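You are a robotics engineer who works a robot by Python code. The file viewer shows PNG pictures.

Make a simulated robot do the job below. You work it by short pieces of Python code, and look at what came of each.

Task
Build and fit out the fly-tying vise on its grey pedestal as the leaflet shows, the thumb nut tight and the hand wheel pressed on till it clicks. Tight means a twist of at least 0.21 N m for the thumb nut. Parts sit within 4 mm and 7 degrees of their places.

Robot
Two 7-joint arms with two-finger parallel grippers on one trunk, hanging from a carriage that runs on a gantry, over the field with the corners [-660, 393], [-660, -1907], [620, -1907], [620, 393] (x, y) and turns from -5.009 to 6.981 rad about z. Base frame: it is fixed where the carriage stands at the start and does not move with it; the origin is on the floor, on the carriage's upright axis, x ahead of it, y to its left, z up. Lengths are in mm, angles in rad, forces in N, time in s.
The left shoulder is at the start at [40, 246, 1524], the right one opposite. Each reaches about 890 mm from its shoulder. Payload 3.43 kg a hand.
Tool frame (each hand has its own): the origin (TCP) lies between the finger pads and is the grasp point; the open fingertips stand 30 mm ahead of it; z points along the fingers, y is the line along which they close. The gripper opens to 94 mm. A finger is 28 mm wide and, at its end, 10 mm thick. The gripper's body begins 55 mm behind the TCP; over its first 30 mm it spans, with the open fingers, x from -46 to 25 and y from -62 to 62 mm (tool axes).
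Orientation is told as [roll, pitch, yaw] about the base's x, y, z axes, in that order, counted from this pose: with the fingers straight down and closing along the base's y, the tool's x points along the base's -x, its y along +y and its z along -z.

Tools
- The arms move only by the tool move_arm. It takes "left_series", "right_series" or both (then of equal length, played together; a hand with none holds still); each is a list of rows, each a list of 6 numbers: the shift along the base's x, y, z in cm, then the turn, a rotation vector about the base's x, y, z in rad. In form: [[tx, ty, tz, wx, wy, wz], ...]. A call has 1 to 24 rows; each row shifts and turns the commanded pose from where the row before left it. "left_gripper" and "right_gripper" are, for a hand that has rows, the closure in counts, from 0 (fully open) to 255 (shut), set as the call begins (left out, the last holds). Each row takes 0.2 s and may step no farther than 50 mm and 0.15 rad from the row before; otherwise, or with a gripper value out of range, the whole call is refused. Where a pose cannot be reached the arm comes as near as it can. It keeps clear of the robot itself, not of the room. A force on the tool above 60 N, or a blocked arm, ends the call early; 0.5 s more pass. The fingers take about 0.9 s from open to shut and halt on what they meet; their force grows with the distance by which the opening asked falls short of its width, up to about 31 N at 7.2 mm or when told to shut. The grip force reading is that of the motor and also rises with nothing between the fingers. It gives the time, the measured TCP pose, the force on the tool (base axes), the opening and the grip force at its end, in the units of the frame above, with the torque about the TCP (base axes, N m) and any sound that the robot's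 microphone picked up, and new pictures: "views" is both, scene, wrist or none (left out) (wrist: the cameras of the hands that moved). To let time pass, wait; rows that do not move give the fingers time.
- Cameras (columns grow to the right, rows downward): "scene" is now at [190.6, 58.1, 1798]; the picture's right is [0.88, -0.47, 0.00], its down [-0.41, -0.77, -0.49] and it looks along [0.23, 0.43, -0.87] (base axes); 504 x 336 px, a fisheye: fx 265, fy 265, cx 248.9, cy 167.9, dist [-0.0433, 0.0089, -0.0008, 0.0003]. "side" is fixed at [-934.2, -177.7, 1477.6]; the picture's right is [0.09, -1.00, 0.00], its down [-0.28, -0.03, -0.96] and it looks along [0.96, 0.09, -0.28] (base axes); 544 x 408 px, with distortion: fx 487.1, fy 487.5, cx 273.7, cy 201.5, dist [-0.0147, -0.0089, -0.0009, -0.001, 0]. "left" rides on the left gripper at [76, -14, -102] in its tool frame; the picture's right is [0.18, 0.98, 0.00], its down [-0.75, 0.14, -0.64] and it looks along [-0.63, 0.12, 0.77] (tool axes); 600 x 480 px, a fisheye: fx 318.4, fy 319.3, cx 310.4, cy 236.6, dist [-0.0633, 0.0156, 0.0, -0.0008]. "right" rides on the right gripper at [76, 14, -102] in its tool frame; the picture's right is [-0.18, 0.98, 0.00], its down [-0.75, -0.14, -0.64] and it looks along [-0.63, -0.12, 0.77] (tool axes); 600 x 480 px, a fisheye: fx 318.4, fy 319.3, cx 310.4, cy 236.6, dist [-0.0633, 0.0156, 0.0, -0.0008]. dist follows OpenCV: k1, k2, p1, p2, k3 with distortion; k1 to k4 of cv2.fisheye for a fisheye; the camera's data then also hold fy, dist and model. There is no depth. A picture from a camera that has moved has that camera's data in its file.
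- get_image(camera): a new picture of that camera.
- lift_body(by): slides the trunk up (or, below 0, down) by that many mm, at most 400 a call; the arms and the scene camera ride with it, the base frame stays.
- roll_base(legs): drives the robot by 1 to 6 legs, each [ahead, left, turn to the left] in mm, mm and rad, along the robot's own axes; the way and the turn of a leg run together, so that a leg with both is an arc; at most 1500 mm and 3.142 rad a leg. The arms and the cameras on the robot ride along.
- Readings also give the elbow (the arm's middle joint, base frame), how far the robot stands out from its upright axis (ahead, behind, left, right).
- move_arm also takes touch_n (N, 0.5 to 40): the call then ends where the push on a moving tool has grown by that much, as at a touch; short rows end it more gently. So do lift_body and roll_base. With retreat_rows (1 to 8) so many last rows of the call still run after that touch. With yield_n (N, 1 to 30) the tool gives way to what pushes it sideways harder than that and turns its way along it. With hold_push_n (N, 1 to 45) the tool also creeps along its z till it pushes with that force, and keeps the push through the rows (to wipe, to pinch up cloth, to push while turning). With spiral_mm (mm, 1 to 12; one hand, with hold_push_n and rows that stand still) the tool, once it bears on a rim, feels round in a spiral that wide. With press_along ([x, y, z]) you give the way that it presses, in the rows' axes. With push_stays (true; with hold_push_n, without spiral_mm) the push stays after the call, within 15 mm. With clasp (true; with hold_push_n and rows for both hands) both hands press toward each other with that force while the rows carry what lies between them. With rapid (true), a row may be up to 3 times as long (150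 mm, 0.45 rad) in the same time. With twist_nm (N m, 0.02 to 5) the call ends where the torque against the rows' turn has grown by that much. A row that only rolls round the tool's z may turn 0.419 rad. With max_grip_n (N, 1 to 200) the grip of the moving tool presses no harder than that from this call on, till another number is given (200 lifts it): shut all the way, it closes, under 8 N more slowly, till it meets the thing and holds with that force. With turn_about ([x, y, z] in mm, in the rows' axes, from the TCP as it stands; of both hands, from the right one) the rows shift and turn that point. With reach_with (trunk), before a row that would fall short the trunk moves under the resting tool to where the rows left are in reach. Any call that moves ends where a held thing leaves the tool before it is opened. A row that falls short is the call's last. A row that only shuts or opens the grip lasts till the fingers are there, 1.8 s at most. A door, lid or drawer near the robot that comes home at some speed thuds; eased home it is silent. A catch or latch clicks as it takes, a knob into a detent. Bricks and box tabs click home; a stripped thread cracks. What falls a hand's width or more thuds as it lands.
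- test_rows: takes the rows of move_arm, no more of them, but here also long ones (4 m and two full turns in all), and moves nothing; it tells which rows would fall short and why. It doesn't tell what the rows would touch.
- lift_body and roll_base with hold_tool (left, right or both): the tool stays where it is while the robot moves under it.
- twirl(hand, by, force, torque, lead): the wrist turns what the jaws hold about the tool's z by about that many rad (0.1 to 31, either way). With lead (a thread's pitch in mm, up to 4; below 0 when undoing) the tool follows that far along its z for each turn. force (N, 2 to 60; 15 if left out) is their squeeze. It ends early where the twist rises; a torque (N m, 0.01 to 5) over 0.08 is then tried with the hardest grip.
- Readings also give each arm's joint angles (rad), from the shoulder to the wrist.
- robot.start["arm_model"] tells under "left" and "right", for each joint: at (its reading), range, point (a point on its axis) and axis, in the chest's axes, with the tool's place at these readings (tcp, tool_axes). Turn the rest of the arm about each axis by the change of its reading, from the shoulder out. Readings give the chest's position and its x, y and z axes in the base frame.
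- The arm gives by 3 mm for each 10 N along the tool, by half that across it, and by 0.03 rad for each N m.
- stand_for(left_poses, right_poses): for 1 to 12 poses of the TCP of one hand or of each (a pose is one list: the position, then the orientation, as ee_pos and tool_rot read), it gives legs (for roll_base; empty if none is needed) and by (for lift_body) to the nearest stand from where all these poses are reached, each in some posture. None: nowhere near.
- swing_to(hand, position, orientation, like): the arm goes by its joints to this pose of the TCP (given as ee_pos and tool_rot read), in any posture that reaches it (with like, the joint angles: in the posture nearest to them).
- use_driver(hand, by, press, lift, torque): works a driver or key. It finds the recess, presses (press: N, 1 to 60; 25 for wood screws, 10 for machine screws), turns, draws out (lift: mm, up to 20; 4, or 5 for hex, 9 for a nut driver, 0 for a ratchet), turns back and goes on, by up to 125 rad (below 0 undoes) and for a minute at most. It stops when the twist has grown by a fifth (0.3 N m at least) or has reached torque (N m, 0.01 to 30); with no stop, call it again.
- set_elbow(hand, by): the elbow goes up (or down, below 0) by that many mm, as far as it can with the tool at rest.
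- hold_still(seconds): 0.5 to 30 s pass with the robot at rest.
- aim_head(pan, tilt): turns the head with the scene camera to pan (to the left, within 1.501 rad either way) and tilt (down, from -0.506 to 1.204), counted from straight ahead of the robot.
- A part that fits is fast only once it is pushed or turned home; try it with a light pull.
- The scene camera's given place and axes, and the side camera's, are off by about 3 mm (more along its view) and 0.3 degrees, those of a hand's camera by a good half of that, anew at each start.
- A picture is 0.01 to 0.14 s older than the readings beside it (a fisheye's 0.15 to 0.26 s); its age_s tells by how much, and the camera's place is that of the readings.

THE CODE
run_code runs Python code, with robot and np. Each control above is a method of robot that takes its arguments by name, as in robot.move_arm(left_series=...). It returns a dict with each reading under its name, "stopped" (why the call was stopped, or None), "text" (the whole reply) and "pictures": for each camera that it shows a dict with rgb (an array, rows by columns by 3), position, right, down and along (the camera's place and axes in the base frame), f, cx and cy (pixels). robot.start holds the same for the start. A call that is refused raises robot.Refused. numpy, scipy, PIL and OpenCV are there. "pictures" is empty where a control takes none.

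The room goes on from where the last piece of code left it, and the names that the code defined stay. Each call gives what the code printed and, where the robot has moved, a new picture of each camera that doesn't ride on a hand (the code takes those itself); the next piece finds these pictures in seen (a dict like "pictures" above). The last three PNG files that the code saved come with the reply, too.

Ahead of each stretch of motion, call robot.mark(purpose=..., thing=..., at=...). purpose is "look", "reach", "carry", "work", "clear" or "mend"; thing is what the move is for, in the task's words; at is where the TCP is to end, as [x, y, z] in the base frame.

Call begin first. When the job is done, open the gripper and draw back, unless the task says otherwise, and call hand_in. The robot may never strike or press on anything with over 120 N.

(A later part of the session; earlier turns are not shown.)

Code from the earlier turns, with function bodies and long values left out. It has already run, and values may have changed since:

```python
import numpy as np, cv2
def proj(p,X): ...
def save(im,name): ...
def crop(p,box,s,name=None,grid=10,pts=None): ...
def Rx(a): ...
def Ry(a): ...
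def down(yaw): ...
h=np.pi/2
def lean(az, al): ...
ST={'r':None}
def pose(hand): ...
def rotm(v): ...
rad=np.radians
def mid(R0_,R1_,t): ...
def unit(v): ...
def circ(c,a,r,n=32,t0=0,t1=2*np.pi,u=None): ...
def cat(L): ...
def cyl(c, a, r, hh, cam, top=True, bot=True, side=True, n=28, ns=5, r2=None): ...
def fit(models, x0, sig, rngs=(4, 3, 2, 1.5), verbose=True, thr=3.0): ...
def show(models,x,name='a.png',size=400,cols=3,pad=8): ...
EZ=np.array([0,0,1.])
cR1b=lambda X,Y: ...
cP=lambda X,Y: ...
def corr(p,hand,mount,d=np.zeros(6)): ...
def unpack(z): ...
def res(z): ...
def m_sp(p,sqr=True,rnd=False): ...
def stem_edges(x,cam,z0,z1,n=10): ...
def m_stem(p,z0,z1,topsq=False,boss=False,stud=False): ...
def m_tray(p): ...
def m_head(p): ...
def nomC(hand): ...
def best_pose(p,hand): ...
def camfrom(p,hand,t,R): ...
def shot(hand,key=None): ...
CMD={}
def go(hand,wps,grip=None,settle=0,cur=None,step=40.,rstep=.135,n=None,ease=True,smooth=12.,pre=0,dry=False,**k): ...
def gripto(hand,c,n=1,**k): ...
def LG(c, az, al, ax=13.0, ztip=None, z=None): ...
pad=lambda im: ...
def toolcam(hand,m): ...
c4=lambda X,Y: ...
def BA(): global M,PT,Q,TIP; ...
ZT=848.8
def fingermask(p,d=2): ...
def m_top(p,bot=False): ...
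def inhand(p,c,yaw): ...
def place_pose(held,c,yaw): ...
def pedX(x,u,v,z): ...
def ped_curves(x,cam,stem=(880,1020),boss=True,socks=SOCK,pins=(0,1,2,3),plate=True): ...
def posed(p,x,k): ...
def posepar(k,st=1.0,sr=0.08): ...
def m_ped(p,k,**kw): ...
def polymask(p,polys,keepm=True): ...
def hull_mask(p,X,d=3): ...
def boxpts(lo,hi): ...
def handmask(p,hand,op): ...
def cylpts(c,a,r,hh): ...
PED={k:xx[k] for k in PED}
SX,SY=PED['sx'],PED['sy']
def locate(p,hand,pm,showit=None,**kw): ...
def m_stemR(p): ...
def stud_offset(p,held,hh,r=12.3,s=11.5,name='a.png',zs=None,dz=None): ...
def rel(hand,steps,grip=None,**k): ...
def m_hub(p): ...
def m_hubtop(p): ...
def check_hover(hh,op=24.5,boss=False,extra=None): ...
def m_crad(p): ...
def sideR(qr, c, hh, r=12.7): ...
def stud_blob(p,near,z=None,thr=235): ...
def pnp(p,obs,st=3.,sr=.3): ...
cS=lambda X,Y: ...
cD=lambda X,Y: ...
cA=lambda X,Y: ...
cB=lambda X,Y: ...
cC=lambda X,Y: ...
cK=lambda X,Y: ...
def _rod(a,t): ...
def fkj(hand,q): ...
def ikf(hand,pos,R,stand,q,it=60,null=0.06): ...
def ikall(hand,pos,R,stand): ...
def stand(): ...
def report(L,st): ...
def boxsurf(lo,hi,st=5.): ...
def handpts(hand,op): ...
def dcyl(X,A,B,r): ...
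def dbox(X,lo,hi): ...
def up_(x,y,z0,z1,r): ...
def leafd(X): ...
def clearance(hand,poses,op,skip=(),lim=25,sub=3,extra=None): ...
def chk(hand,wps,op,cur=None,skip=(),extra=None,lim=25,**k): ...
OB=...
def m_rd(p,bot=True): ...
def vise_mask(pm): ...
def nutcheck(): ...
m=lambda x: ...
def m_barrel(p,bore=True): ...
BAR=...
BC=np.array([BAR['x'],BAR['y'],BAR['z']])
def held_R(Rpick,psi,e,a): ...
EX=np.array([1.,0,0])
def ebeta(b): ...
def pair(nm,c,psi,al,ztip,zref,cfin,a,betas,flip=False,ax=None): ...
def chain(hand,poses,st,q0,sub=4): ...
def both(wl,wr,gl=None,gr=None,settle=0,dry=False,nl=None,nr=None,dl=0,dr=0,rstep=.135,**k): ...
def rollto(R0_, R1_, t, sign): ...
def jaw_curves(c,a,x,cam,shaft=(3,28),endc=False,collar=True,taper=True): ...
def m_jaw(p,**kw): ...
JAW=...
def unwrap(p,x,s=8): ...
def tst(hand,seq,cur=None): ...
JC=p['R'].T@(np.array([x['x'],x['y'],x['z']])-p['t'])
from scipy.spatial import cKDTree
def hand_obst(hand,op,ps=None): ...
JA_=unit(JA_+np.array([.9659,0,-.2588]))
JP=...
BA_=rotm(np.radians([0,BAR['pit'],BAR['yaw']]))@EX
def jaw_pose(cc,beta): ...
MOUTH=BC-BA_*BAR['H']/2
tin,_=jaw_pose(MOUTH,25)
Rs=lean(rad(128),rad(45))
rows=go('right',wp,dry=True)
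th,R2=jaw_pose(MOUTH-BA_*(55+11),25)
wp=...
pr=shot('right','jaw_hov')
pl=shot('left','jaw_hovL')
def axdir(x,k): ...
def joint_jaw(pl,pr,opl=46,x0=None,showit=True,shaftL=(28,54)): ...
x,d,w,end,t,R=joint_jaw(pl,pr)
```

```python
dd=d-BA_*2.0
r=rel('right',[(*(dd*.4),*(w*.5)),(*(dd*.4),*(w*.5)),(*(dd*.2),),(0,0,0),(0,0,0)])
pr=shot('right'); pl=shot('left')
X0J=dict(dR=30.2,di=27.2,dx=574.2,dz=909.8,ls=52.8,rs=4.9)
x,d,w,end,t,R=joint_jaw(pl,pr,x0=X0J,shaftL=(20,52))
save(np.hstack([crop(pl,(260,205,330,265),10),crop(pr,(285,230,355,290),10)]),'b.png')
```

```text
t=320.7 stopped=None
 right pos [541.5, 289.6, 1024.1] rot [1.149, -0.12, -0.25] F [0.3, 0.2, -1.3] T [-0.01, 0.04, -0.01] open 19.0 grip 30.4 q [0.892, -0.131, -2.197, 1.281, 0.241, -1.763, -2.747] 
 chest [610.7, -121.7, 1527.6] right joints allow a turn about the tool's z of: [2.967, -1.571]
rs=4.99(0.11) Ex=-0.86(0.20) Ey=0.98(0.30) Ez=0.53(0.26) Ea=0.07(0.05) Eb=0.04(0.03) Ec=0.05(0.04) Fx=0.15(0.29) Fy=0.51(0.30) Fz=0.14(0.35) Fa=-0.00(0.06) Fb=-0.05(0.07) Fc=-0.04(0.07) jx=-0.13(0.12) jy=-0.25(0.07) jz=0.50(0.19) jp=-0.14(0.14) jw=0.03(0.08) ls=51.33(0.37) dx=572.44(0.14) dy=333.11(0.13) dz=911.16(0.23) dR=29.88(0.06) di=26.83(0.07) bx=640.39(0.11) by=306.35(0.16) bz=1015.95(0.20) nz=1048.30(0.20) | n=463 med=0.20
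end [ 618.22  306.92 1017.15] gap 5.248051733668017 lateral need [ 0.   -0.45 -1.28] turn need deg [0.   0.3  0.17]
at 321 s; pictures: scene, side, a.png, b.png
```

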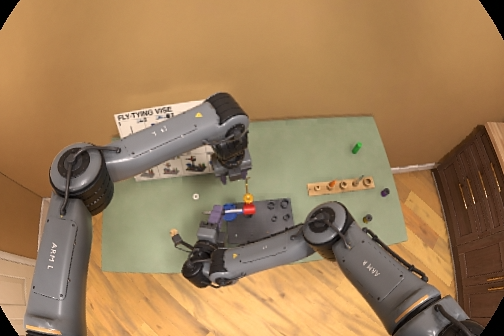

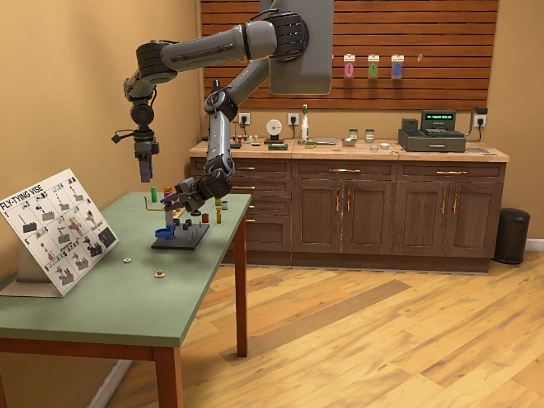

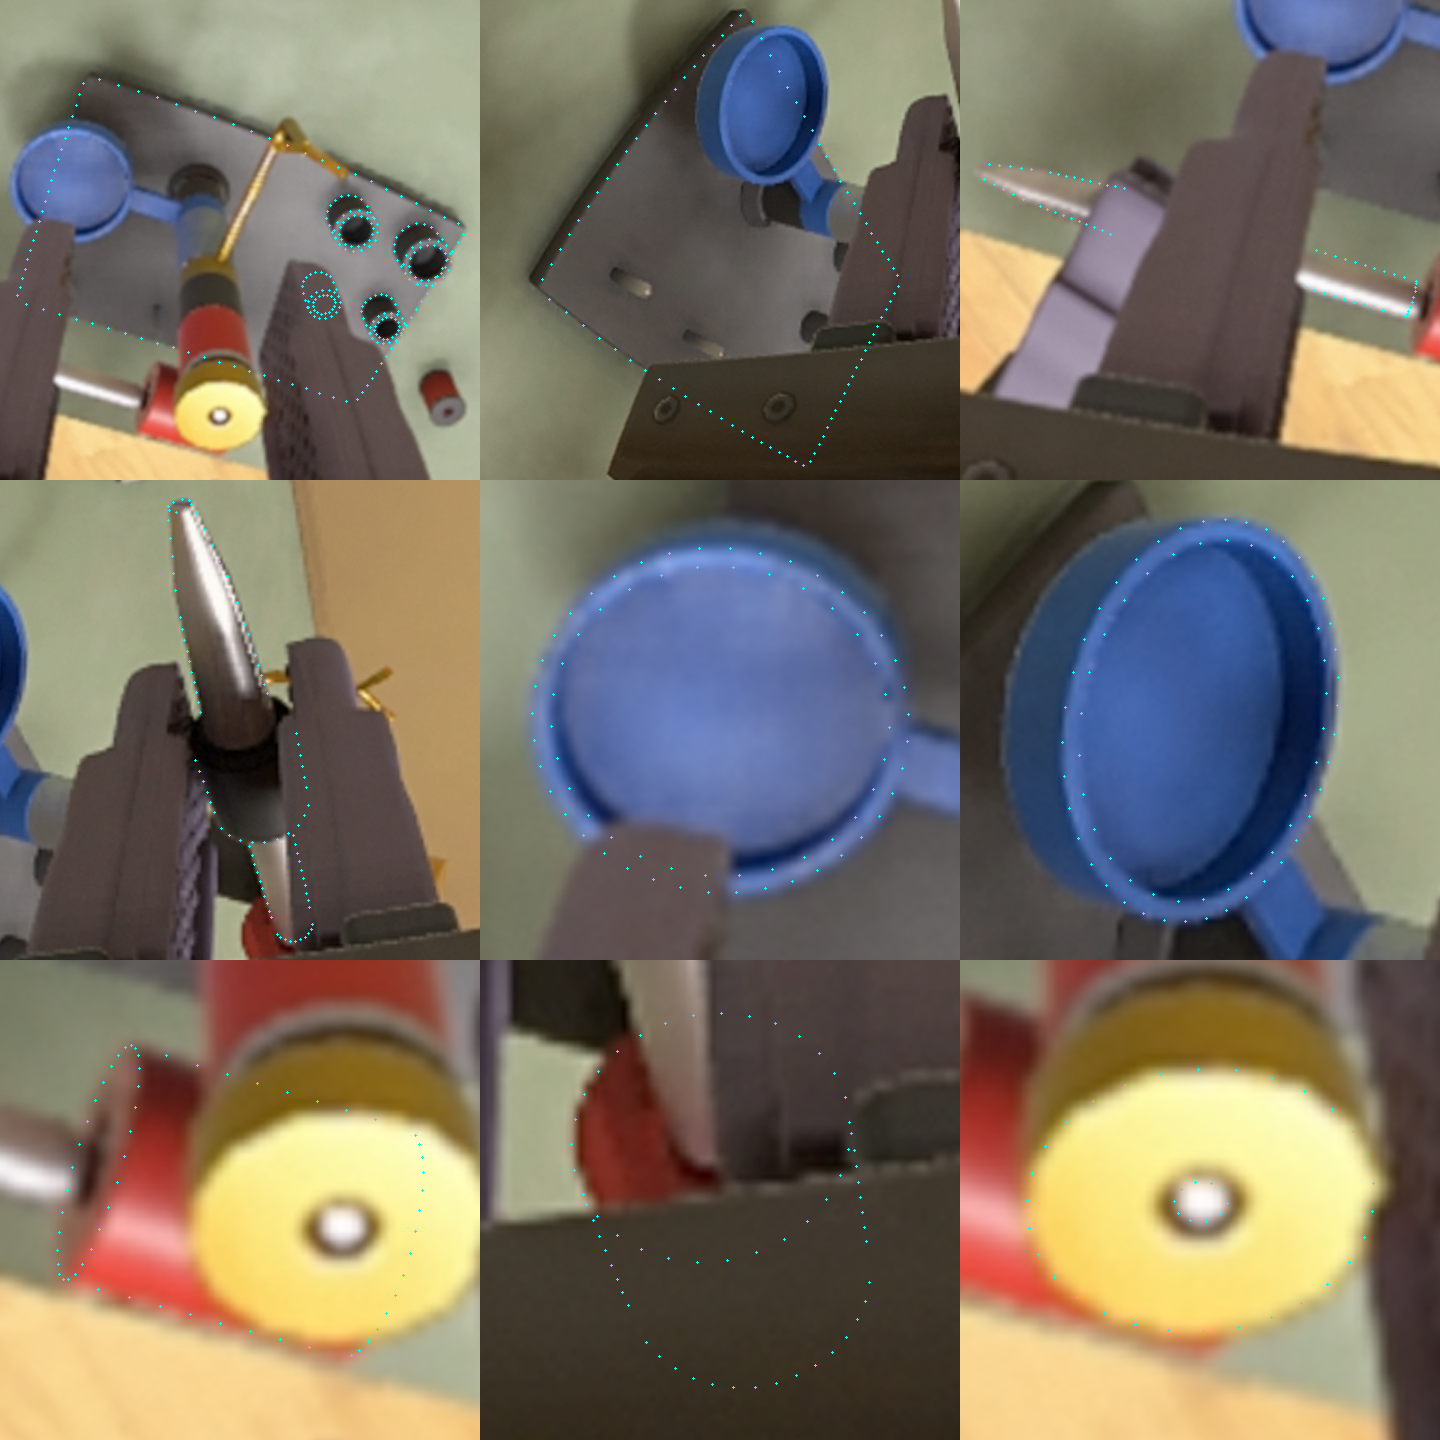

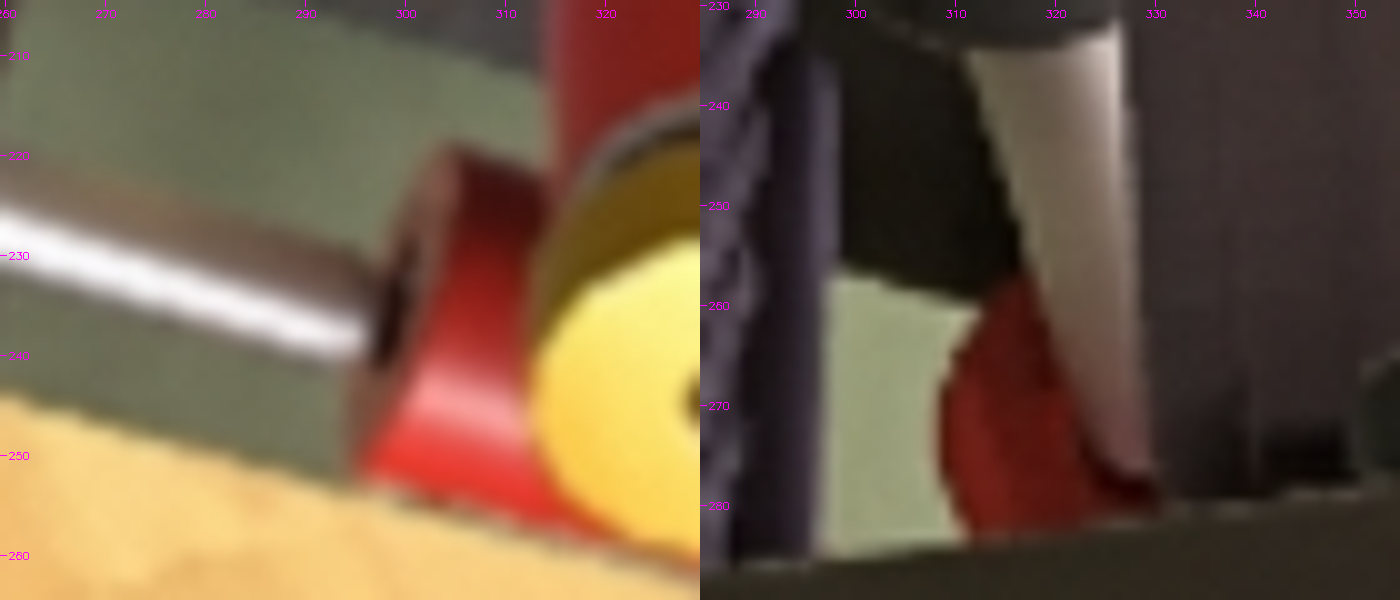

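```python
def over(x,pl,pr,end):
    mo=np.array([x['bx'],x['by'],x['bz']])-BA_*BAR['H']/2; out=[]
    for p,k,box in ((pl,'E',(275,212,315,258)),(pr,'F',(303,248,343,294))):
        q=posed(p,x,k); im=crop(q,box,18,grid=10)
        def dr(X,col):
            for u,v in proj(q,X): cv2.circle(im,(int((u-box[0]+.5)*18),int((v-box[1]+.5)*18)),2,col,-1)
        dr(circ(mo,BA_,5.14,30)[0],(0,255,255)); dr(circ(mo,BA_,13.5,60)[0],(0,255,255)); dr(circ(end,BA_,4.8,30)[0],(255,255,0))
        dr(cyl(end,BA_,4.8,25,q['position'],top=False,bot=False,ns=12)[0],(255,255,0))
        out.append(im)
    save(np.hstack(out),'b.png')
over(x,pl,pr,end)
```

```text
at 321 s; pictures: b.png
```

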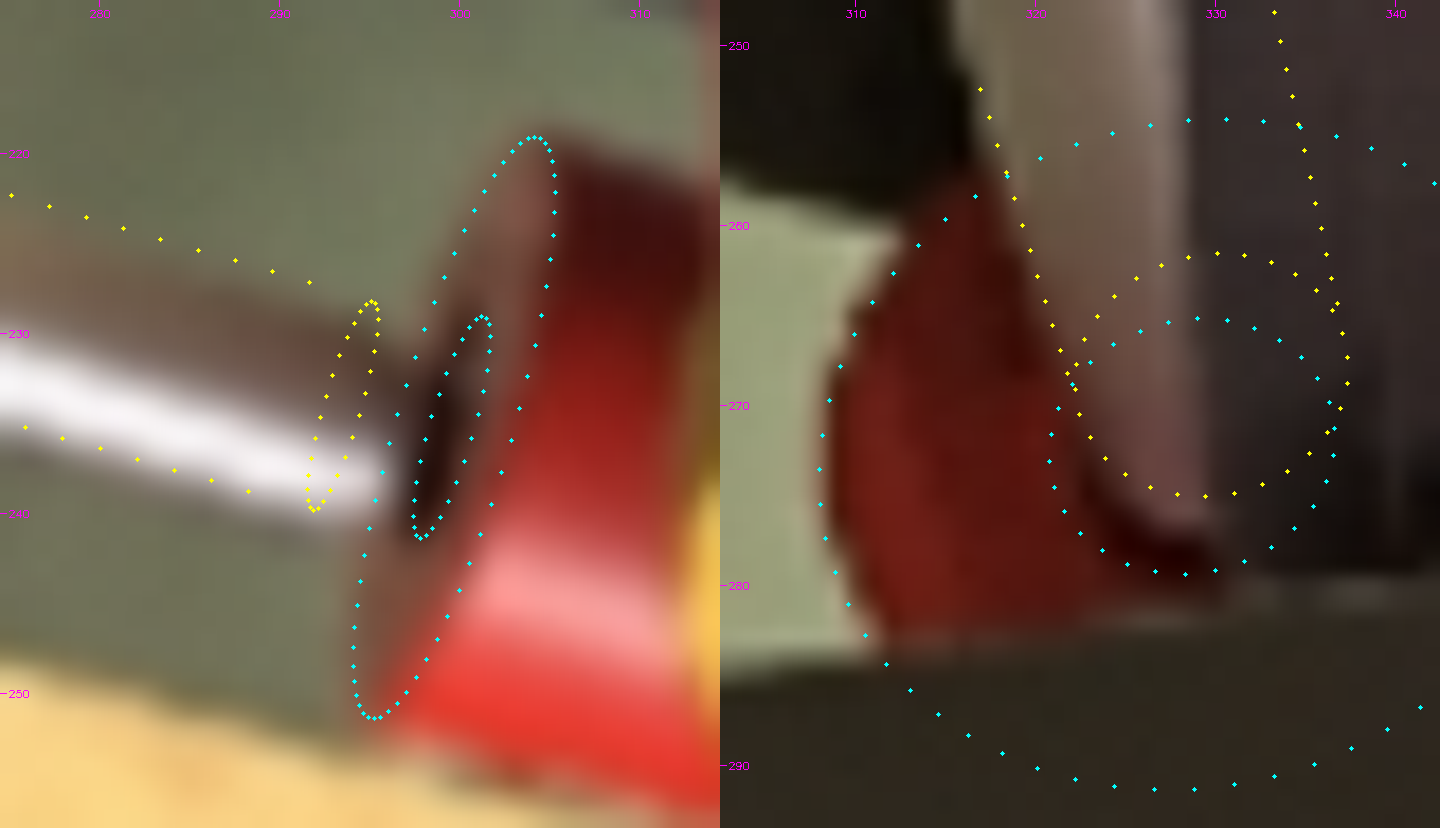

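```python
st_=lambda s:tuple(BA_*s)
r=rel('right',[(0.5,-0.05,-1.1,0,rad(.2),rad(.1)),st_(1),st_(1.5),st_(1.5),st_(2),st_(3),st_(4),(0,0,0),(0,0,0)],touch_n=4)
pr=shot('right'); pl=shot('left')
save(np.hstack([crop(pl,(260,205,330,265),10),crop(pr,(285,230,355,290),10)]),'b.png')
```

```text
t=322.8 stopped=None
 right pos [557.0, 291.6, 1024.5] rot [1.152, -0.117, -0.244] F [0.5, -0.1, -1.2] T [-0.05, 0.0, 0.05] open 19.0 grip 31.3 q [0.895, -0.08, -2.131, 1.335, -0.056, -1.765, -2.503] 
 chest [612.1, -121.5, 1525.7] right joints allow a turn about the tool's z of: [2.618, -1.571]
at 323 s; pictures: scene, side, b.png
```

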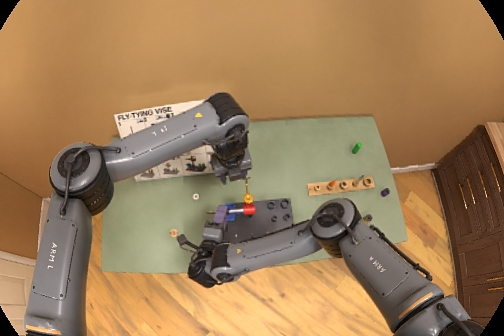

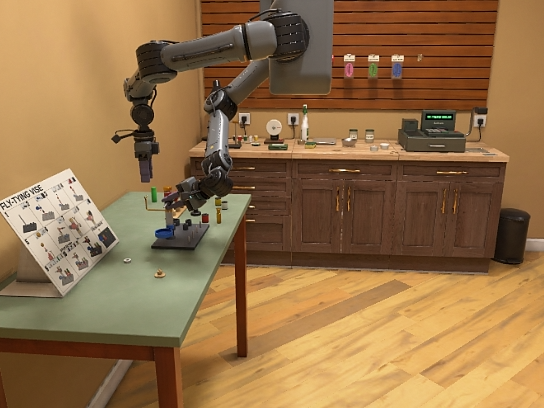

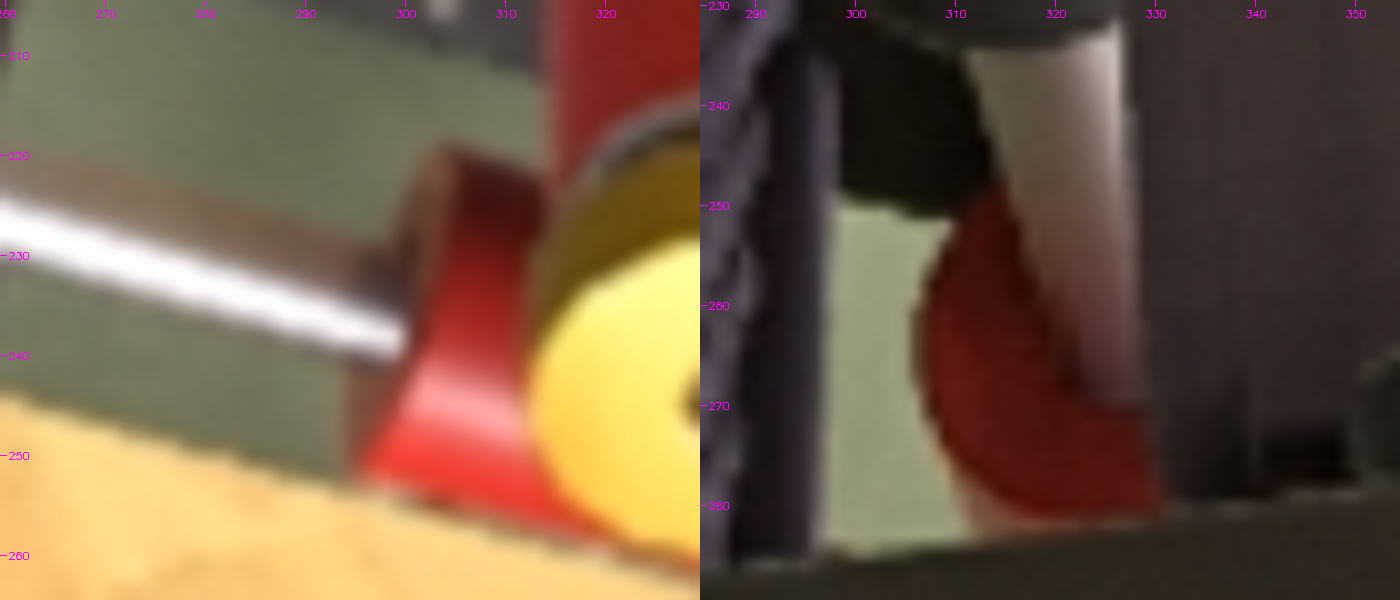

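```python
robot.mark(purpose='carry',thing='jaws',at=[600,291.5,1024.4])
r=rel('right',[tuple(BA_*5)]*10,touch_n=6,yield_n=2)
print(r['text'])
pl=shot('left','jaws_in_l'); pr=shot('right','jaws_in_r')
save(pl['rgb'],'l.png') if False else None
from PIL import Image
Image.fromarray(pl['rgb']).resize((1200,960),Image.LANCZOS).save('l.png'); Image.fromarray(pr['rgb']).resize((1200,960),Image.LANCZOS).save('r.png')
```

```text
t=325.4 stopped=stopped in row 10 (right hand): the force on the tool changed by as much as was asked; the commanded pose now lies on the row's line, as far along as the tool got
 right pos [599.8, 288.8, 1024.4] rot [1.149, -0.111, -0.239] F [-2.8, 1.9, -1.6] T [0.02, 0.09, 0.05] open 19.0 grip 31.3 q [0.946, 0.024, -2.173, 1.468, -0.066, -1.773, -2.442] 
 chest [611.9, -121.4, 1525.7] right joints allow a turn about the tool's z of: [2.269, -1.571] stopped in row 10 (right hand): the force on the tool changed by as much as was asked; the commanded pose now lies on the row's line, as far along as the tool got
clock: 325.4
left_ee_pos: [602.7, 388.3, 1111.8]
left_tool_rot: [0.0, 0.0, -1.399]
left_wrist_force: [0.2, 0.7, 0.7]
left_wrist_torque: [0.0, 0.01, 0.02]
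left_opening: 46.1
left_grip_force: 0.0
left_joint angles: [1.398, 0.079, -1.799, 1.19, -1.283, -0.07, -0.283]
left_elbow: [369.5, 249.6, 1464.7]
right_ee_pos: [599.8, 288.8, 1024.4]
right_tool_rot: [1.149, -0.111, -0.239]
right_wrist_force: [-2.8, 1.9, -1.6]
right_wrist_torque: [0.02, 0.09, 0.05]
right_opening: 19.0
right_grip_force: 31.3
right_joint angles: [0.946, 0.024, -2.173, 1.468, -0.066, -1.773, -2.442]
right_elbow: [836.8, 186.0, 1314.5]
right joints allow a turn about the tool's z of: [2.269, -1.571]
trunk travel left (down, up): [-680.0, 101.0]
robot x, y, heading: [612.3, -119.8, 1.578]
stands out: [611.0, 94.0, 319.0, 317.0]
chest position: [611.9, -121.4, 1525.7]
chest axes: [[-0.0049, 1.0, 0.0001], [-1.0, -0.0049, 0.0004], [0.0004, -0.0001, 1.0]]
head pan, tilt: [-0.099, 1.148]
stopped in row 10 (right hand): the force on the tool changed by as much as was asked; the commanded pose now lies on the row's line, as far along as the tool got
at 325 s; pictures: scene, side, l.png, r.png
```

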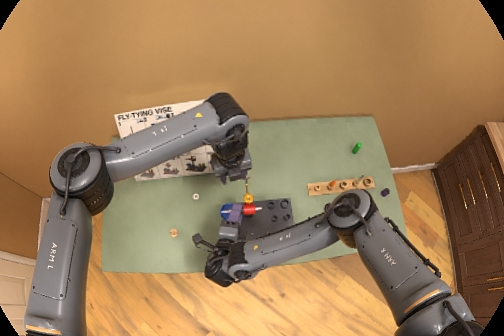

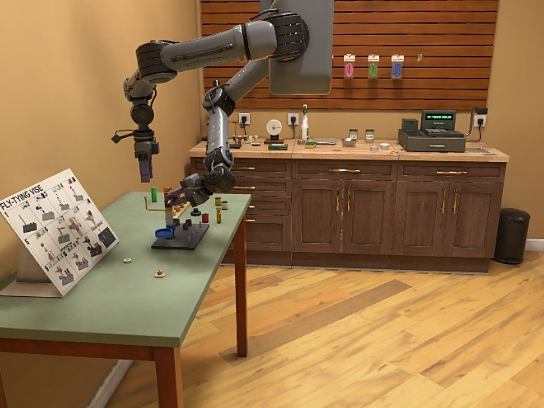

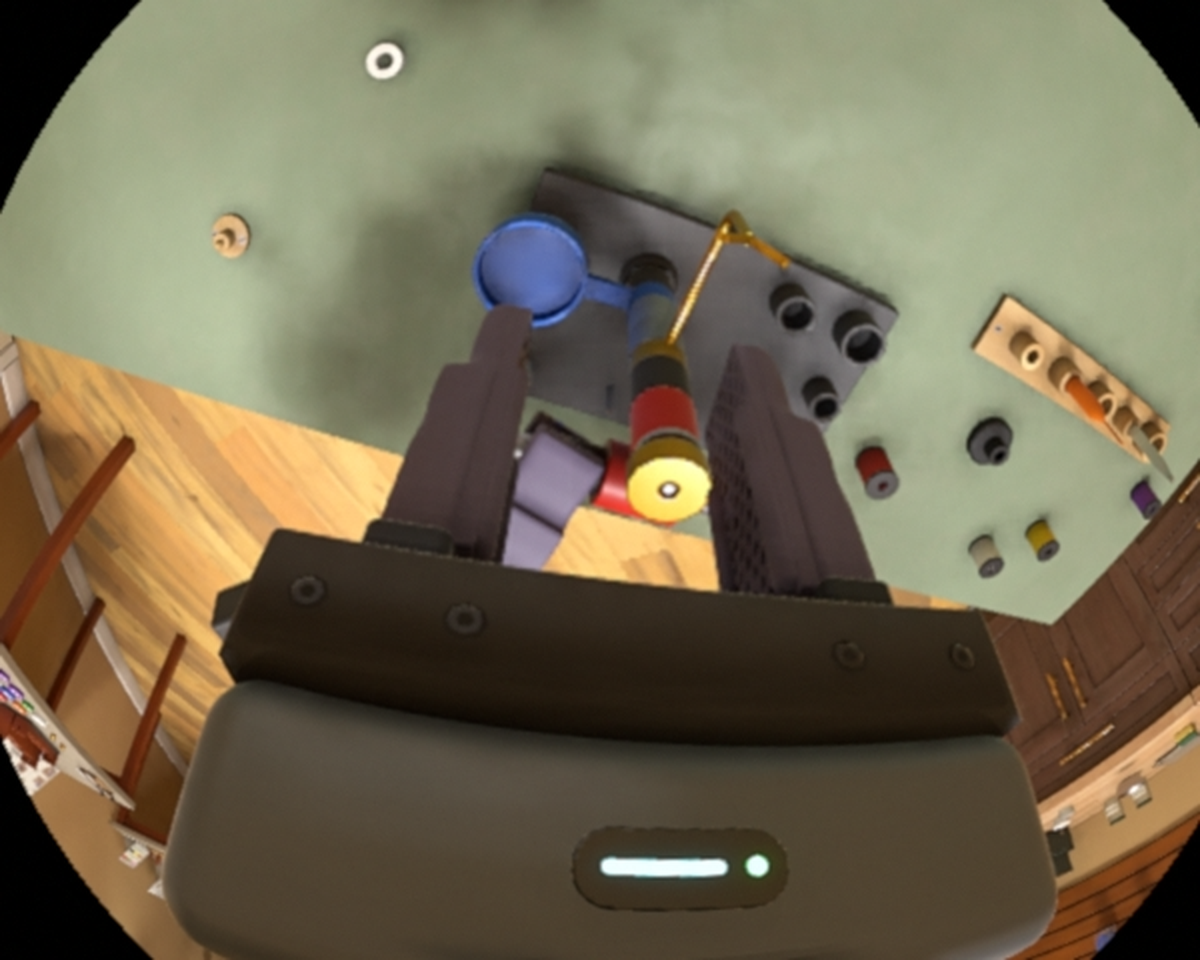

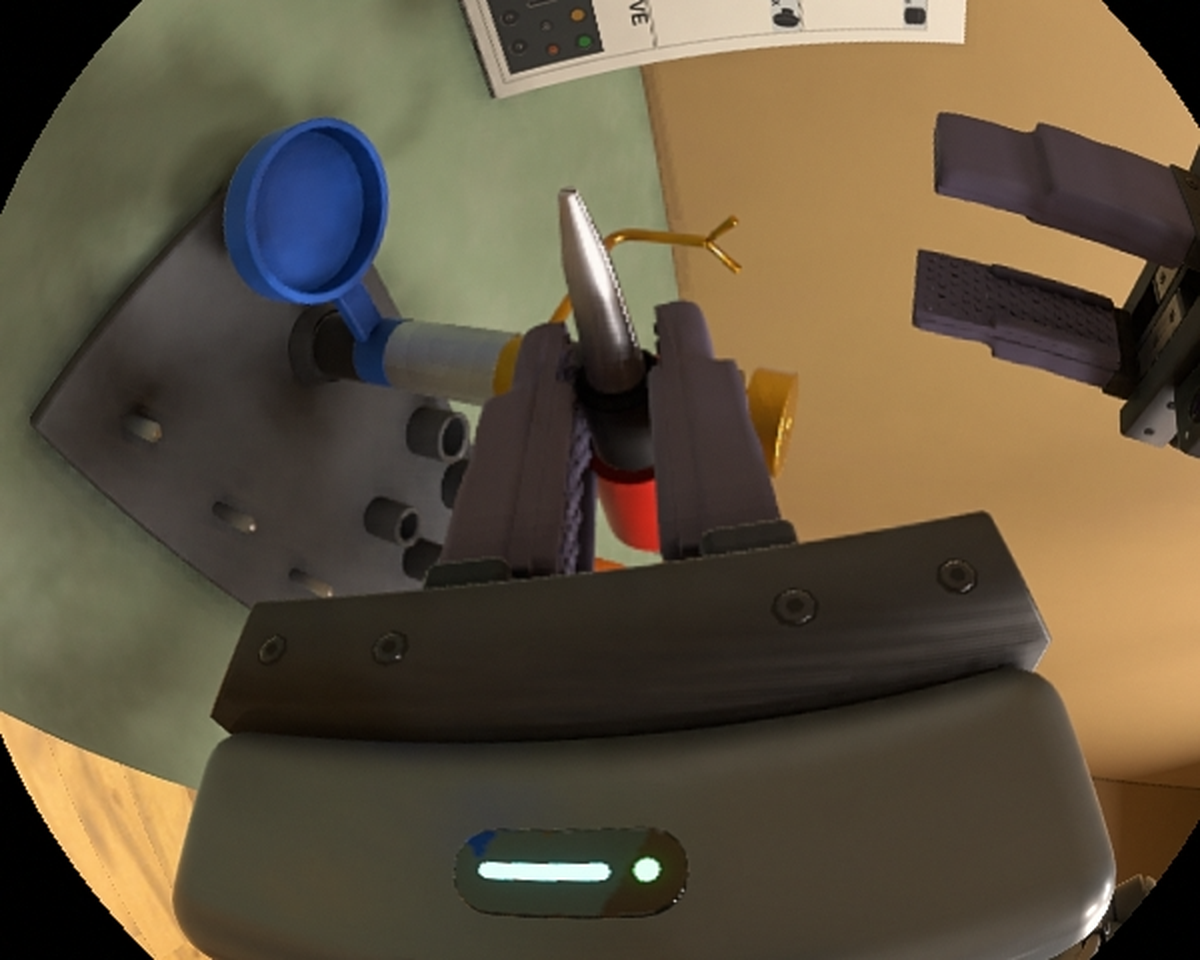

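```python
def zoom(p,box,s,name):
    im=Image.fromarray(p['rgb']).crop(box); im=im.resize((int(im.width*s),int(im.height*s)),Image.LANCZOS); im.save(name)
g=lambda p,gam: dict(p,rgb=(255*(p['rgb']/255.)**gam).astype(np.uint8))
zoom(g(pr,0.6),(250,80,400,300),5,'a.png'); zoom(g(pl,0.7),(240,160,400,310),6,'b.png'); zoom(seen['scene'],(200,170,310,260),9,'c.png')
print(proj(pr,np.array([BC-BA_*16.9,BC-BA_*38])))
```

```text
[[318.84 218.68]
 [311.27 189.65]]
at 325 s; pictures: a.png, b.png, c.png
```

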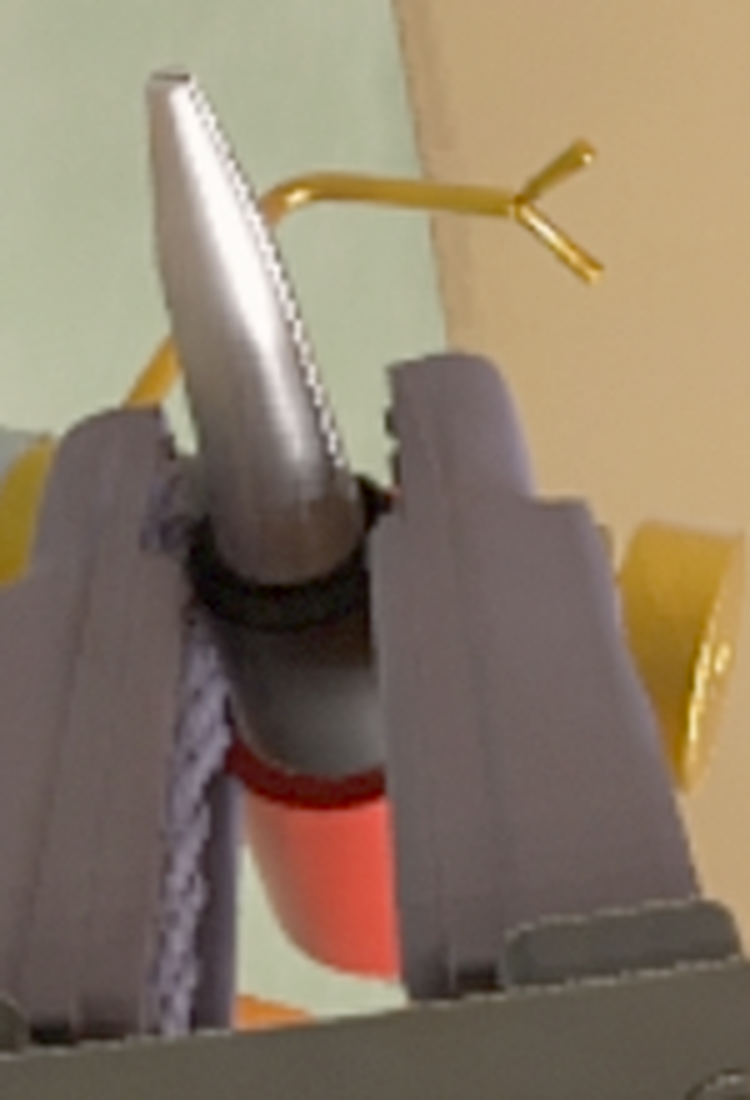

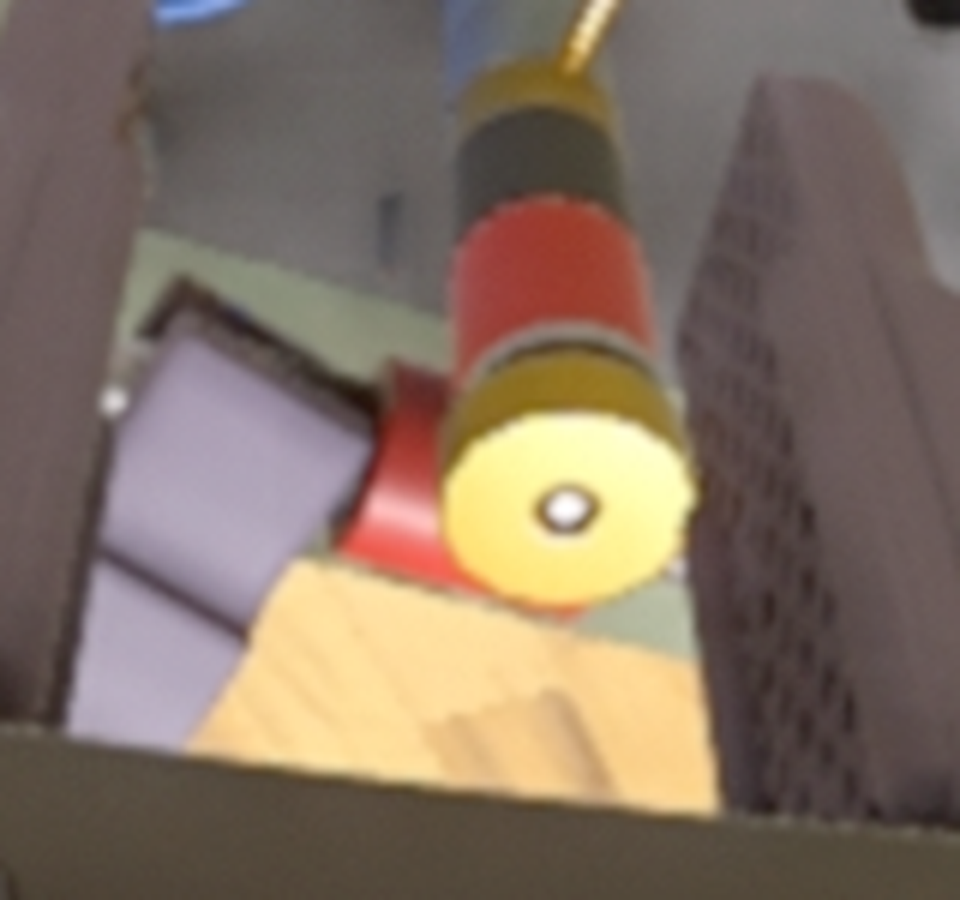

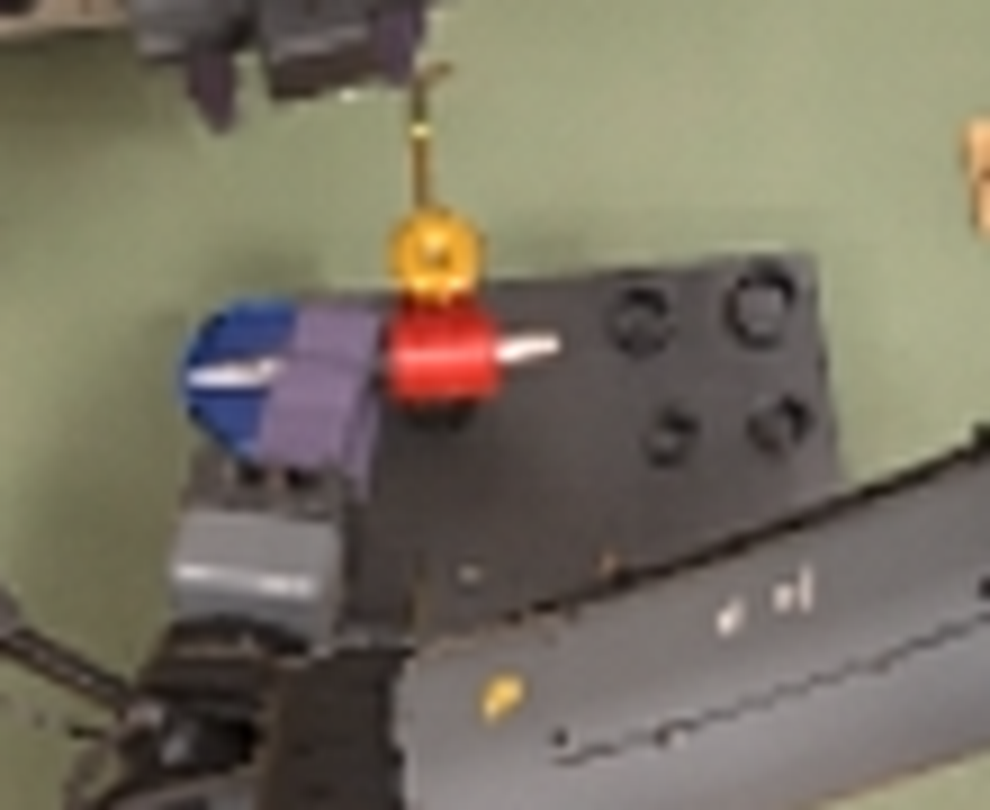

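```python
RING=np.array([449.9,417.9,855.5]); WH=np.array([944.6,317.6,875.7])
def posesets():
    D={}
    D['ringpick']=[('right',np.array([RING[0],RING[1],880.]),down(rad(y))) for y in (90,130)]
    D['ringplace']=[('right',np.array([x,BC[1],BC[2]]),Ry(h)@down(h)) for x in (686,715)]
    D['ringplace0']=[('right',np.array([x,BC[1],BC[2]]),lean(np.pi,h)) for x in (686,715)]
    P_=pair('W',WH,90,65,ZT+2,ZT,[694,BC[1],BC[2]],[-1,0,0],[20,35,50])
    for nm,hd,t,R in P_: D[nm]=[(hd,t,R)]
    D['Lhold']=[('left',np.array([606,BC[1],1032.]),down(np.pi))]
    return D
D=posesets()
print(Ry(h)@down(h)); print(lean(np.pi,h))
import time; t0=time.time()
print(list(D))
for st in [(440,-120,1450),(440,-120,1490),(440,-80,1490),(440,-40,1525),(480,-40,1490),(480,-40,1525),(520,-40,1450),(520,0,1490),(480,0,1525),(560,0,1450),(400,-60,1525)]:
    s=list(st)+[1.578]; out=[]
    for k,L in D.items():
        o=[ikall(hd,t,R,s) for hd,t,R in L]
        out.append('/'.join(('%.2f'%a[2] if a[1]<1.5 else 'X%d'%a[1]) for a in o))
    print(st,out)
print(time.time()-t0)
```

```text
[[-0. -0. -1.]
 [-1.  0.  0.]
 [ 0.  1. -0.]]
[[-0.  0. -1.]
 [ 0.  1.  0.]
 [ 1.  0. -0.]]
['ringpick', 'ringplace', 'ringplace0', 'W90', 'Wb20', 'Wb35', 'Wb50', 'Lhold']
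(440, -120, 1450) ['0.27/0.28', '0.72/0.64', '0.71/0.64', '0.81', '0.47', '0.37', '0.28', '0.02']
(440, -120, 1490) ['0.19/0.19', '0.63/0.55', '0.64/0.56', '0.81', '0.48', '0.41', '0.35', 'X9']
(440, -80, 1490) ['0.31/0.32', '0.71/0.62', '0.70/0.62', '0.81', '0.48', '0.41', '0.29', '0.06']
(440, -40, 1525) ['0.35/0.36', '0.69/0.61', '0.68/0.60', '0.82', '0.49', '0.43', '0.33', '0.10']
(480, -40, 1490) ['0.30/0.30', '0.85/0.79', '0.69/0.72', '0.76', '0.43', '0.36', '0.23', '0.21']
(480, -40, 1525) ['0.25/0.24', '0.79/0.72', '0.73/0.71', '0.82', '0.42', '0.39', '0.27', '0.20']
(520, -40, 1450) ['0.23/0.23', '0.96/0.93', '0.62/0.64', '0.71', '0.35', '0.26', '0.11', '0.25']
(520, 0, 1490) ['0.26/0.26', '0.97/0.90', '0.58/0.60', '0.70', '0.36', '0.32', '0.19', '0.24']
(480, 0, 1525) ['0.33/0.33', '0.84/0.77', '0.66/0.70', '0.75', '0.43', '0.38', '0.29', '0.25']
(560, 0, 1450) ['0.18/0.18', '0.85/0.85', '0.53/0.54', '0.63', '0.29', '0.21', '0.02', '0.33']
(400, -60, 1525) ['0.40/0.42', '0.55/0.46', '0.54/0.46', '0.81', '0.54', '0.49', '0.40', 'X28']
45.878438234329224
at 325 s; pictures: none, as the robot has not moved
```

```python
qL=ST['r']['left_joint angles']; qR=ST['r']['right_joint angles']
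def Lhold(gam,off=14.,x=606.5):
    R=Rx(rad(gam))@down(np.pi); return np.array([x,BC[1],BC[2]])-R[:,2]*off,R
for s in ([500,-40,1525,1.578],[490,-20,1525,1.578]):
    print(s)
    for gam in (0,10,20):
        q,e,mg,Ps=ikf('left',*Lhold(gam),s,qL,it=80); print('L',gam,Lhold(gam)[1][:,2],round(e,1),round(mg,2),q,Ps[3].round(),Ps[5].round())
    seq=[(np.array([RING[0],RING[1],1000.]),down(0.3)),(np.array([RING[0],RING[1],880.]),down(0.3)),(np.array([470,330,1080.]),down(0.3)),(np.array([640,260,1110.]),lean(np.pi,.7)),(np.array([730,300,1030.]),lean(np.pi,h)),(np.array([686,BC[1],BC[2]]),lean(np.pi,h)),(np.array([760,BC[1],BC[2]]),lean(np.pi,h))]
    P_=pair('W',WH,90,65,ZT+2,ZT,[694,BC[1],BC[2]],[-1,0,0],[25,35])
    seq+=[(P_[0][2]+[0,-30,50],P_[0][3]),P_[0][2:],(P_[0][2]+[0,0,80],P_[0][3]),(P_[2][2]+[40,0,0],P_[2][3]),P_[2][2:]]
    q=qR
    for i in range(1,len(seq)):
        o,q,Ps=chain('right',seq[i-1:i+1],s,q,sub=5); print(i,seq[i][0].round(),np.round(o[-1],2),q,Ps[3].round(),Ps[5].round())
```

```text
[500, -40, 1525, 1.578]
L 0 [ 0.  0. -1.] 0.0 0.2 [ 1.26 -0.2  -1.98  1.32 -1.17 -0.22 -1.61] [ 346.  306. 1412.] [ 607.  306. 1220.]
L 10 [ 0.    0.17 -0.98] 0.0 0.21 [ 1.21 -0.19 -1.96  1.4  -1.21 -0.47 -1.54] [ 344.  301. 1399.] [ 607.  271. 1217.]
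L 20 [ 0.    0.34 -0.94] 0.0 0.2 [ 1.14 -0.19 -1.94  1.44 -1.27 -0.73 -1.48] [ 345.  291. 1378.] [ 607.  237. 1208.]
1 [450. 418. 880.] [37.76  0.02] [ 0.93 -0.38 -2.55  0.31 -0.76  0.36 -2.24] [ 602.  233. 1321.] [ 480.  428. 1063.]
2 [ 470.  330. 1080.] [0.   0.38] [ 1.48  0.02 -2.06  1.64 -1.09 -0.12 -1.81] [ 721.  338. 1481.] [ 470.  330. 1270.]
3 [ 640.  260. 1110.] [0.   0.33] [ 1.05  1.15 -1.76  2.19 -0.56 -0.07 -2.39] [1042.  144. 1437.] [ 762.  260. 1255.]
4 [ 730.  300. 1030.] [0.   0.65] [ 0.6   0.93 -1.74  1.24  0.35  1.25 -2.35] [ 999.  127. 1335.] [ 920.  300. 1030.]
5 [ 686.  306. 1016.] [0.   0.72] [ 0.62  0.83 -1.81  1.21  0.44  1.18 -2.29] [ 975.  143. 1317.] [ 876.  306. 1016.]
6 [ 760.  306. 1016.] [0.   0.65] [ 0.56  0.88 -1.72  1.07  0.49  1.36 -2.21] [ 987.  126. 1320.] [ 950.  306. 1016.]
7 [945. 268. 926.] [0.   0.61] [-0.33  0.93 -0.94  1.37  0.86  0.06 -2.06] [1003.  -51. 1308.] [ 945.   96. 1006.]
8 [945. 298. 876.] [0.   0.75] [-0.24  0.74 -0.84  1.1   0.72  0.21 -2.08] [ 957.  -39. 1262.] [945. 126. 956.]
9 [945. 298. 956.] [0.  0.7] [-0.36  0.99 -0.83  1.5   0.77  0.01 -2.1 ] [1016.  -50. 1324.] [ 945.  126. 1036.]
10 [ 707.  291. 1027.] [0.   0.12] [ 0.85  0.61 -2.04  1.94 -0.54 -1.88 -2.11] [ 915.  215. 1320.] [ 626.  149. 1126.]
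11 [ 667.  291. 1027.] [0.   0.09] [ 0.82  0.52 -2.02  1.9  -0.42 -1.92 -2.23] [ 887.  220. 1306.] [ 586.  149. 1126.]
[490, -20, 1525, 1.578]
L 0 [ 0.  0. -1.] 0.0 0.18 [ 1.24 -0.22 -1.97  1.34 -1.18 -0.24 -1.57] [ 345.  321. 1408.] [ 607.  306. 1220.]
L 10 [ 0.    0.17 -0.98] 0.0 0.18 [ 1.2  -0.22 -1.96  1.41 -1.23 -0.49 -1.49] [ 345.  316. 1395.] [ 607.  271. 1217.]
L 20 [ 0.    0.34 -0.94] 0.0 0.16 [ 1.13 -0.24 -1.96  1.45 -1.3  -0.74 -1.41] [ 350.  305. 1376.] [ 607.  237. 1208.]
1 [450. 418. 880.] [0.   0.13] [ 0.93 -0.27 -2.05  0.5  -0.91 -0.07 -2.54] [ 617.  269. 1324.] [ 450.  418. 1070.]
2 [ 470.  330. 1080.] [0.   0.38] [ 1.49  0.04 -2.07  1.73 -1.09 -0.16 -1.76] [ 719.  359. 1482.] [ 470.  330. 1270.]
3 [ 640.  260. 1110.] [0.   0.28] [ 1.01  1.21 -1.76  2.23 -0.55 -0.08 -2.42] [1041.  147. 1441.] [ 762.  260. 1255.]
4 [ 730.  300. 1030.] [0.   0.64] [ 0.58  0.97 -1.76  1.27  0.37  1.25 -2.37] [ 997.  138. 1340.] [ 920.  300. 1030.]
5 [ 686.  306. 1016.] [0.   0.69] [ 0.61  0.87 -1.83  1.25  0.45  1.18 -2.31] [ 975.  154. 1323.] [ 876.  306. 1016.]
6 [ 760.  306. 1016.] [0.   0.64] [ 0.53  0.92 -1.73  1.11  0.52  1.36 -2.23] [ 986.  136. 1325.] [ 950.  306. 1016.]
7 [945. 268. 926.] [0.   0.59] [-0.39  0.93 -0.9   1.37  0.87  0.1  -2.05] [ 994.  -43. 1313.] [ 945.   96. 1006.]
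8 [945. 298. 876.] [0.   0.74] [-0.29  0.74 -0.8   1.1   0.73  0.24 -2.08] [ 949.  -31. 1265.] [945. 126. 956.]
9 [945. 298. 956.] [0.   0.67] [-0.42  1.   -0.8   1.5   0.8   0.04 -2.09] [1008.  -40. 1331.] [ 945.  126. 1036.]
10 [ 707.  291. 1027.] [0.   0.09] [ 0.86  0.62 -2.1   1.98 -0.52 -1.91 -2.07] [ 909.  233. 1322.] [ 626.  149. 1126.]
11 [ 667.  291. 1027.] [0.   0.06] [ 0.85  0.52 -2.1   1.94 -0.35 -1.95 -2.23] [ 880.  242. 1310.] [ 586.  149. 1126.]
at 325 s; pictures: none, as the robot has not moved
```

```python
def Lhold(al,gam=0):
    # pad's upper tip corner ends 3.5 mm short of the barrel; contact line passes 3 mm inside that corner
    R=Rx(rad(gam))@lean(0,rad(al)); cor=np.array([620.,BC[1],BC[2]])
    a=rad(al); drop=max(3.,16*np.cos(a)-28*np.sin(a))
    cor=cor+Rx(rad(gam))@np.array([0,0,-drop])
    return cor-R[:,2]*30-R[:,0]*14,R
def hh(L,opL,Rp,opR):
    A=handpts('left',opL); B=handpts('right',opR); best=[]
    for ka,X in A.items():
        T=cKDTree(L[0]+X@L[1].T)
        for kb,Y in B.items(): best.append((round(T.query(Rp[0]+Y@Rp[1].T)[0].min(),1),ka,kb))
    return sorted(best)[:2]
P_=pair('W',WH,90,65,ZT+2,ZT,[694,BC[1],BC[2]],[-1,0,0],[5,15,25,35])
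for al,gam in [(0,0),(20,0),(30,0),(40,0),(50,0),(30,-15),(40,-15)]:
    L=Lhold(al,gam); print(al,gam,L[0],[hh(L,19,p_[2:],44)[0] for p_ in P_[1:]])
sR=[0.93,-0.1,-2.0,0.8,-0.9,-0.1,-2.5]
for s in ([470,-30,1500,1.578],[450,-40,1510,1.578],[440,-40,1525,1.578],[440,-70,1490,1.578],[420,-50,1525,1.578]):
    o=[]
    for y in (0,30,60): a=ikf('right',[RING[0],RING[1],879],down(rad(y)),s,sR,it=80); o.append((round(a[1]),round(a[2],2)))
    o.append('L')
    for al,gam in [(30,0),(40,0),(40,-15)]: a=ikf('left',*Lhold(al,gam),s,qL,it=80); o.append((round(a[1]),round(a[2],2)))
    o.append('W')
    for p_ in P_[1:]: a=ikf('right',*p_[2:],s,qR,it=80); o.append((round(a[1]),round(a[2],2)))
    print(s,[(x if isinstance(x,str) else (x[0],float(x[1]))) for x in o])
```

```text
0 0 [ 606.    306.34 1030.27] [(np.float64(19.8), 'body', 'body'), (np.float64(8.9), 'body', 'body'), (np.float64(1.3), 'body', 'body'), (np.float64(0.8), 'finger', 'body')]
20 0 [ 596.58  306.34 1034.21] [(np.float64(28.5), 'body', 'cam'), (np.float64(15.9), 'body', 'cam'), (np.float64(5.0), 'body', 'cam'), (np.float64(2.8), 'body', 'cam')]
30 0 [ 592.88  306.34 1032.25] [(np.float64(23.1), 'body', 'cam'), (np.float64(12.2), 'body', 'cam'), (np.float64(1.4), 'body', 'cam'), (np.float64(1.6), 'body', 'cam')]
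40 0 [ 589.99  306.34 1027.25] [(np.float64(20.0), 'body', 'cam'), (np.float64(9.7), 'body', 'cam'), (np.float64(2.9), 'body', 'cam'), (np.float64(2.3), 'body', 'cam')]
50 0 [ 588.02  306.34 1021.83] [(np.float64(18.3), 'body', 'cam'), (np.float64(9.1), 'body', 'cam'), (np.float64(3.4), 'body', 'cam'), (np.float64(1.9), 'body', 'cam')]
30 -15 [ 592.88  310.48 1031.7 ] [(np.float64(35.2), 'finger', 'finger'), (np.float64(29.0), 'body', 'cam'), (np.float64(17.4), 'body', 'cam'), (np.float64(6.7), 'body', 'cam')]
40 -15 [ 589.99  309.18 1026.88] [(np.float64(33.7), 'body', 'cam'), (np.float64(24.7), 'body', 'cam'), (np.float64(14.7), 'body', 'cam'), (np.float64(4.3), 'body', 'cam')]
[470, -30, 1500, 1.578] [(0, 0.29), (0, 0.24), (0, 0.12), 'L', (0, 0.61), (0, 0.72), (0, 0.67), 'W', (104, 0.02), (63, 0.02), (21, 0.02), (0, 0.06)]
[450, -40, 1510, 1.578] [(0, 0.3), (0, 0.26), (0, 0.02), 'L', (0, 0.55), (0, 0.65), (0, 0.6), 'W', (85, 0.02), (44, 0.02), (2, 0.02), (0, 0.11)]
[440, -40, 1525, 1.578] [(0, 0.29), (0, 0.25), (0, 0.02), 'L', (0, 0.52), (0, 0.62), (0, 0.56), 'W', (74, 0.02), (33, 0.02), (0, 0.04), (0, 0.14)]
[440, -70, 1490, 1.578] [(0, 0.28), (0, 0.25), (0, 0.02), 'L', (0, 0.51), (0, 0.62), (0, 0.56), 'W', (69, 0.02), (26, 0.02), (0, 0.05), (0, 0.16)]
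[420, -50, 1525, 1.578] [(0, 0.32), (0, 0.29), (0, 0.02), 'L', (0, 0.45), (0, 0.55), (0, 0.49), 'W', (62, 0.02), (21, 0.02), (0, 0.07), (0, 0.18)]
at 325 s; pictures: none, as the robot has not moved
```

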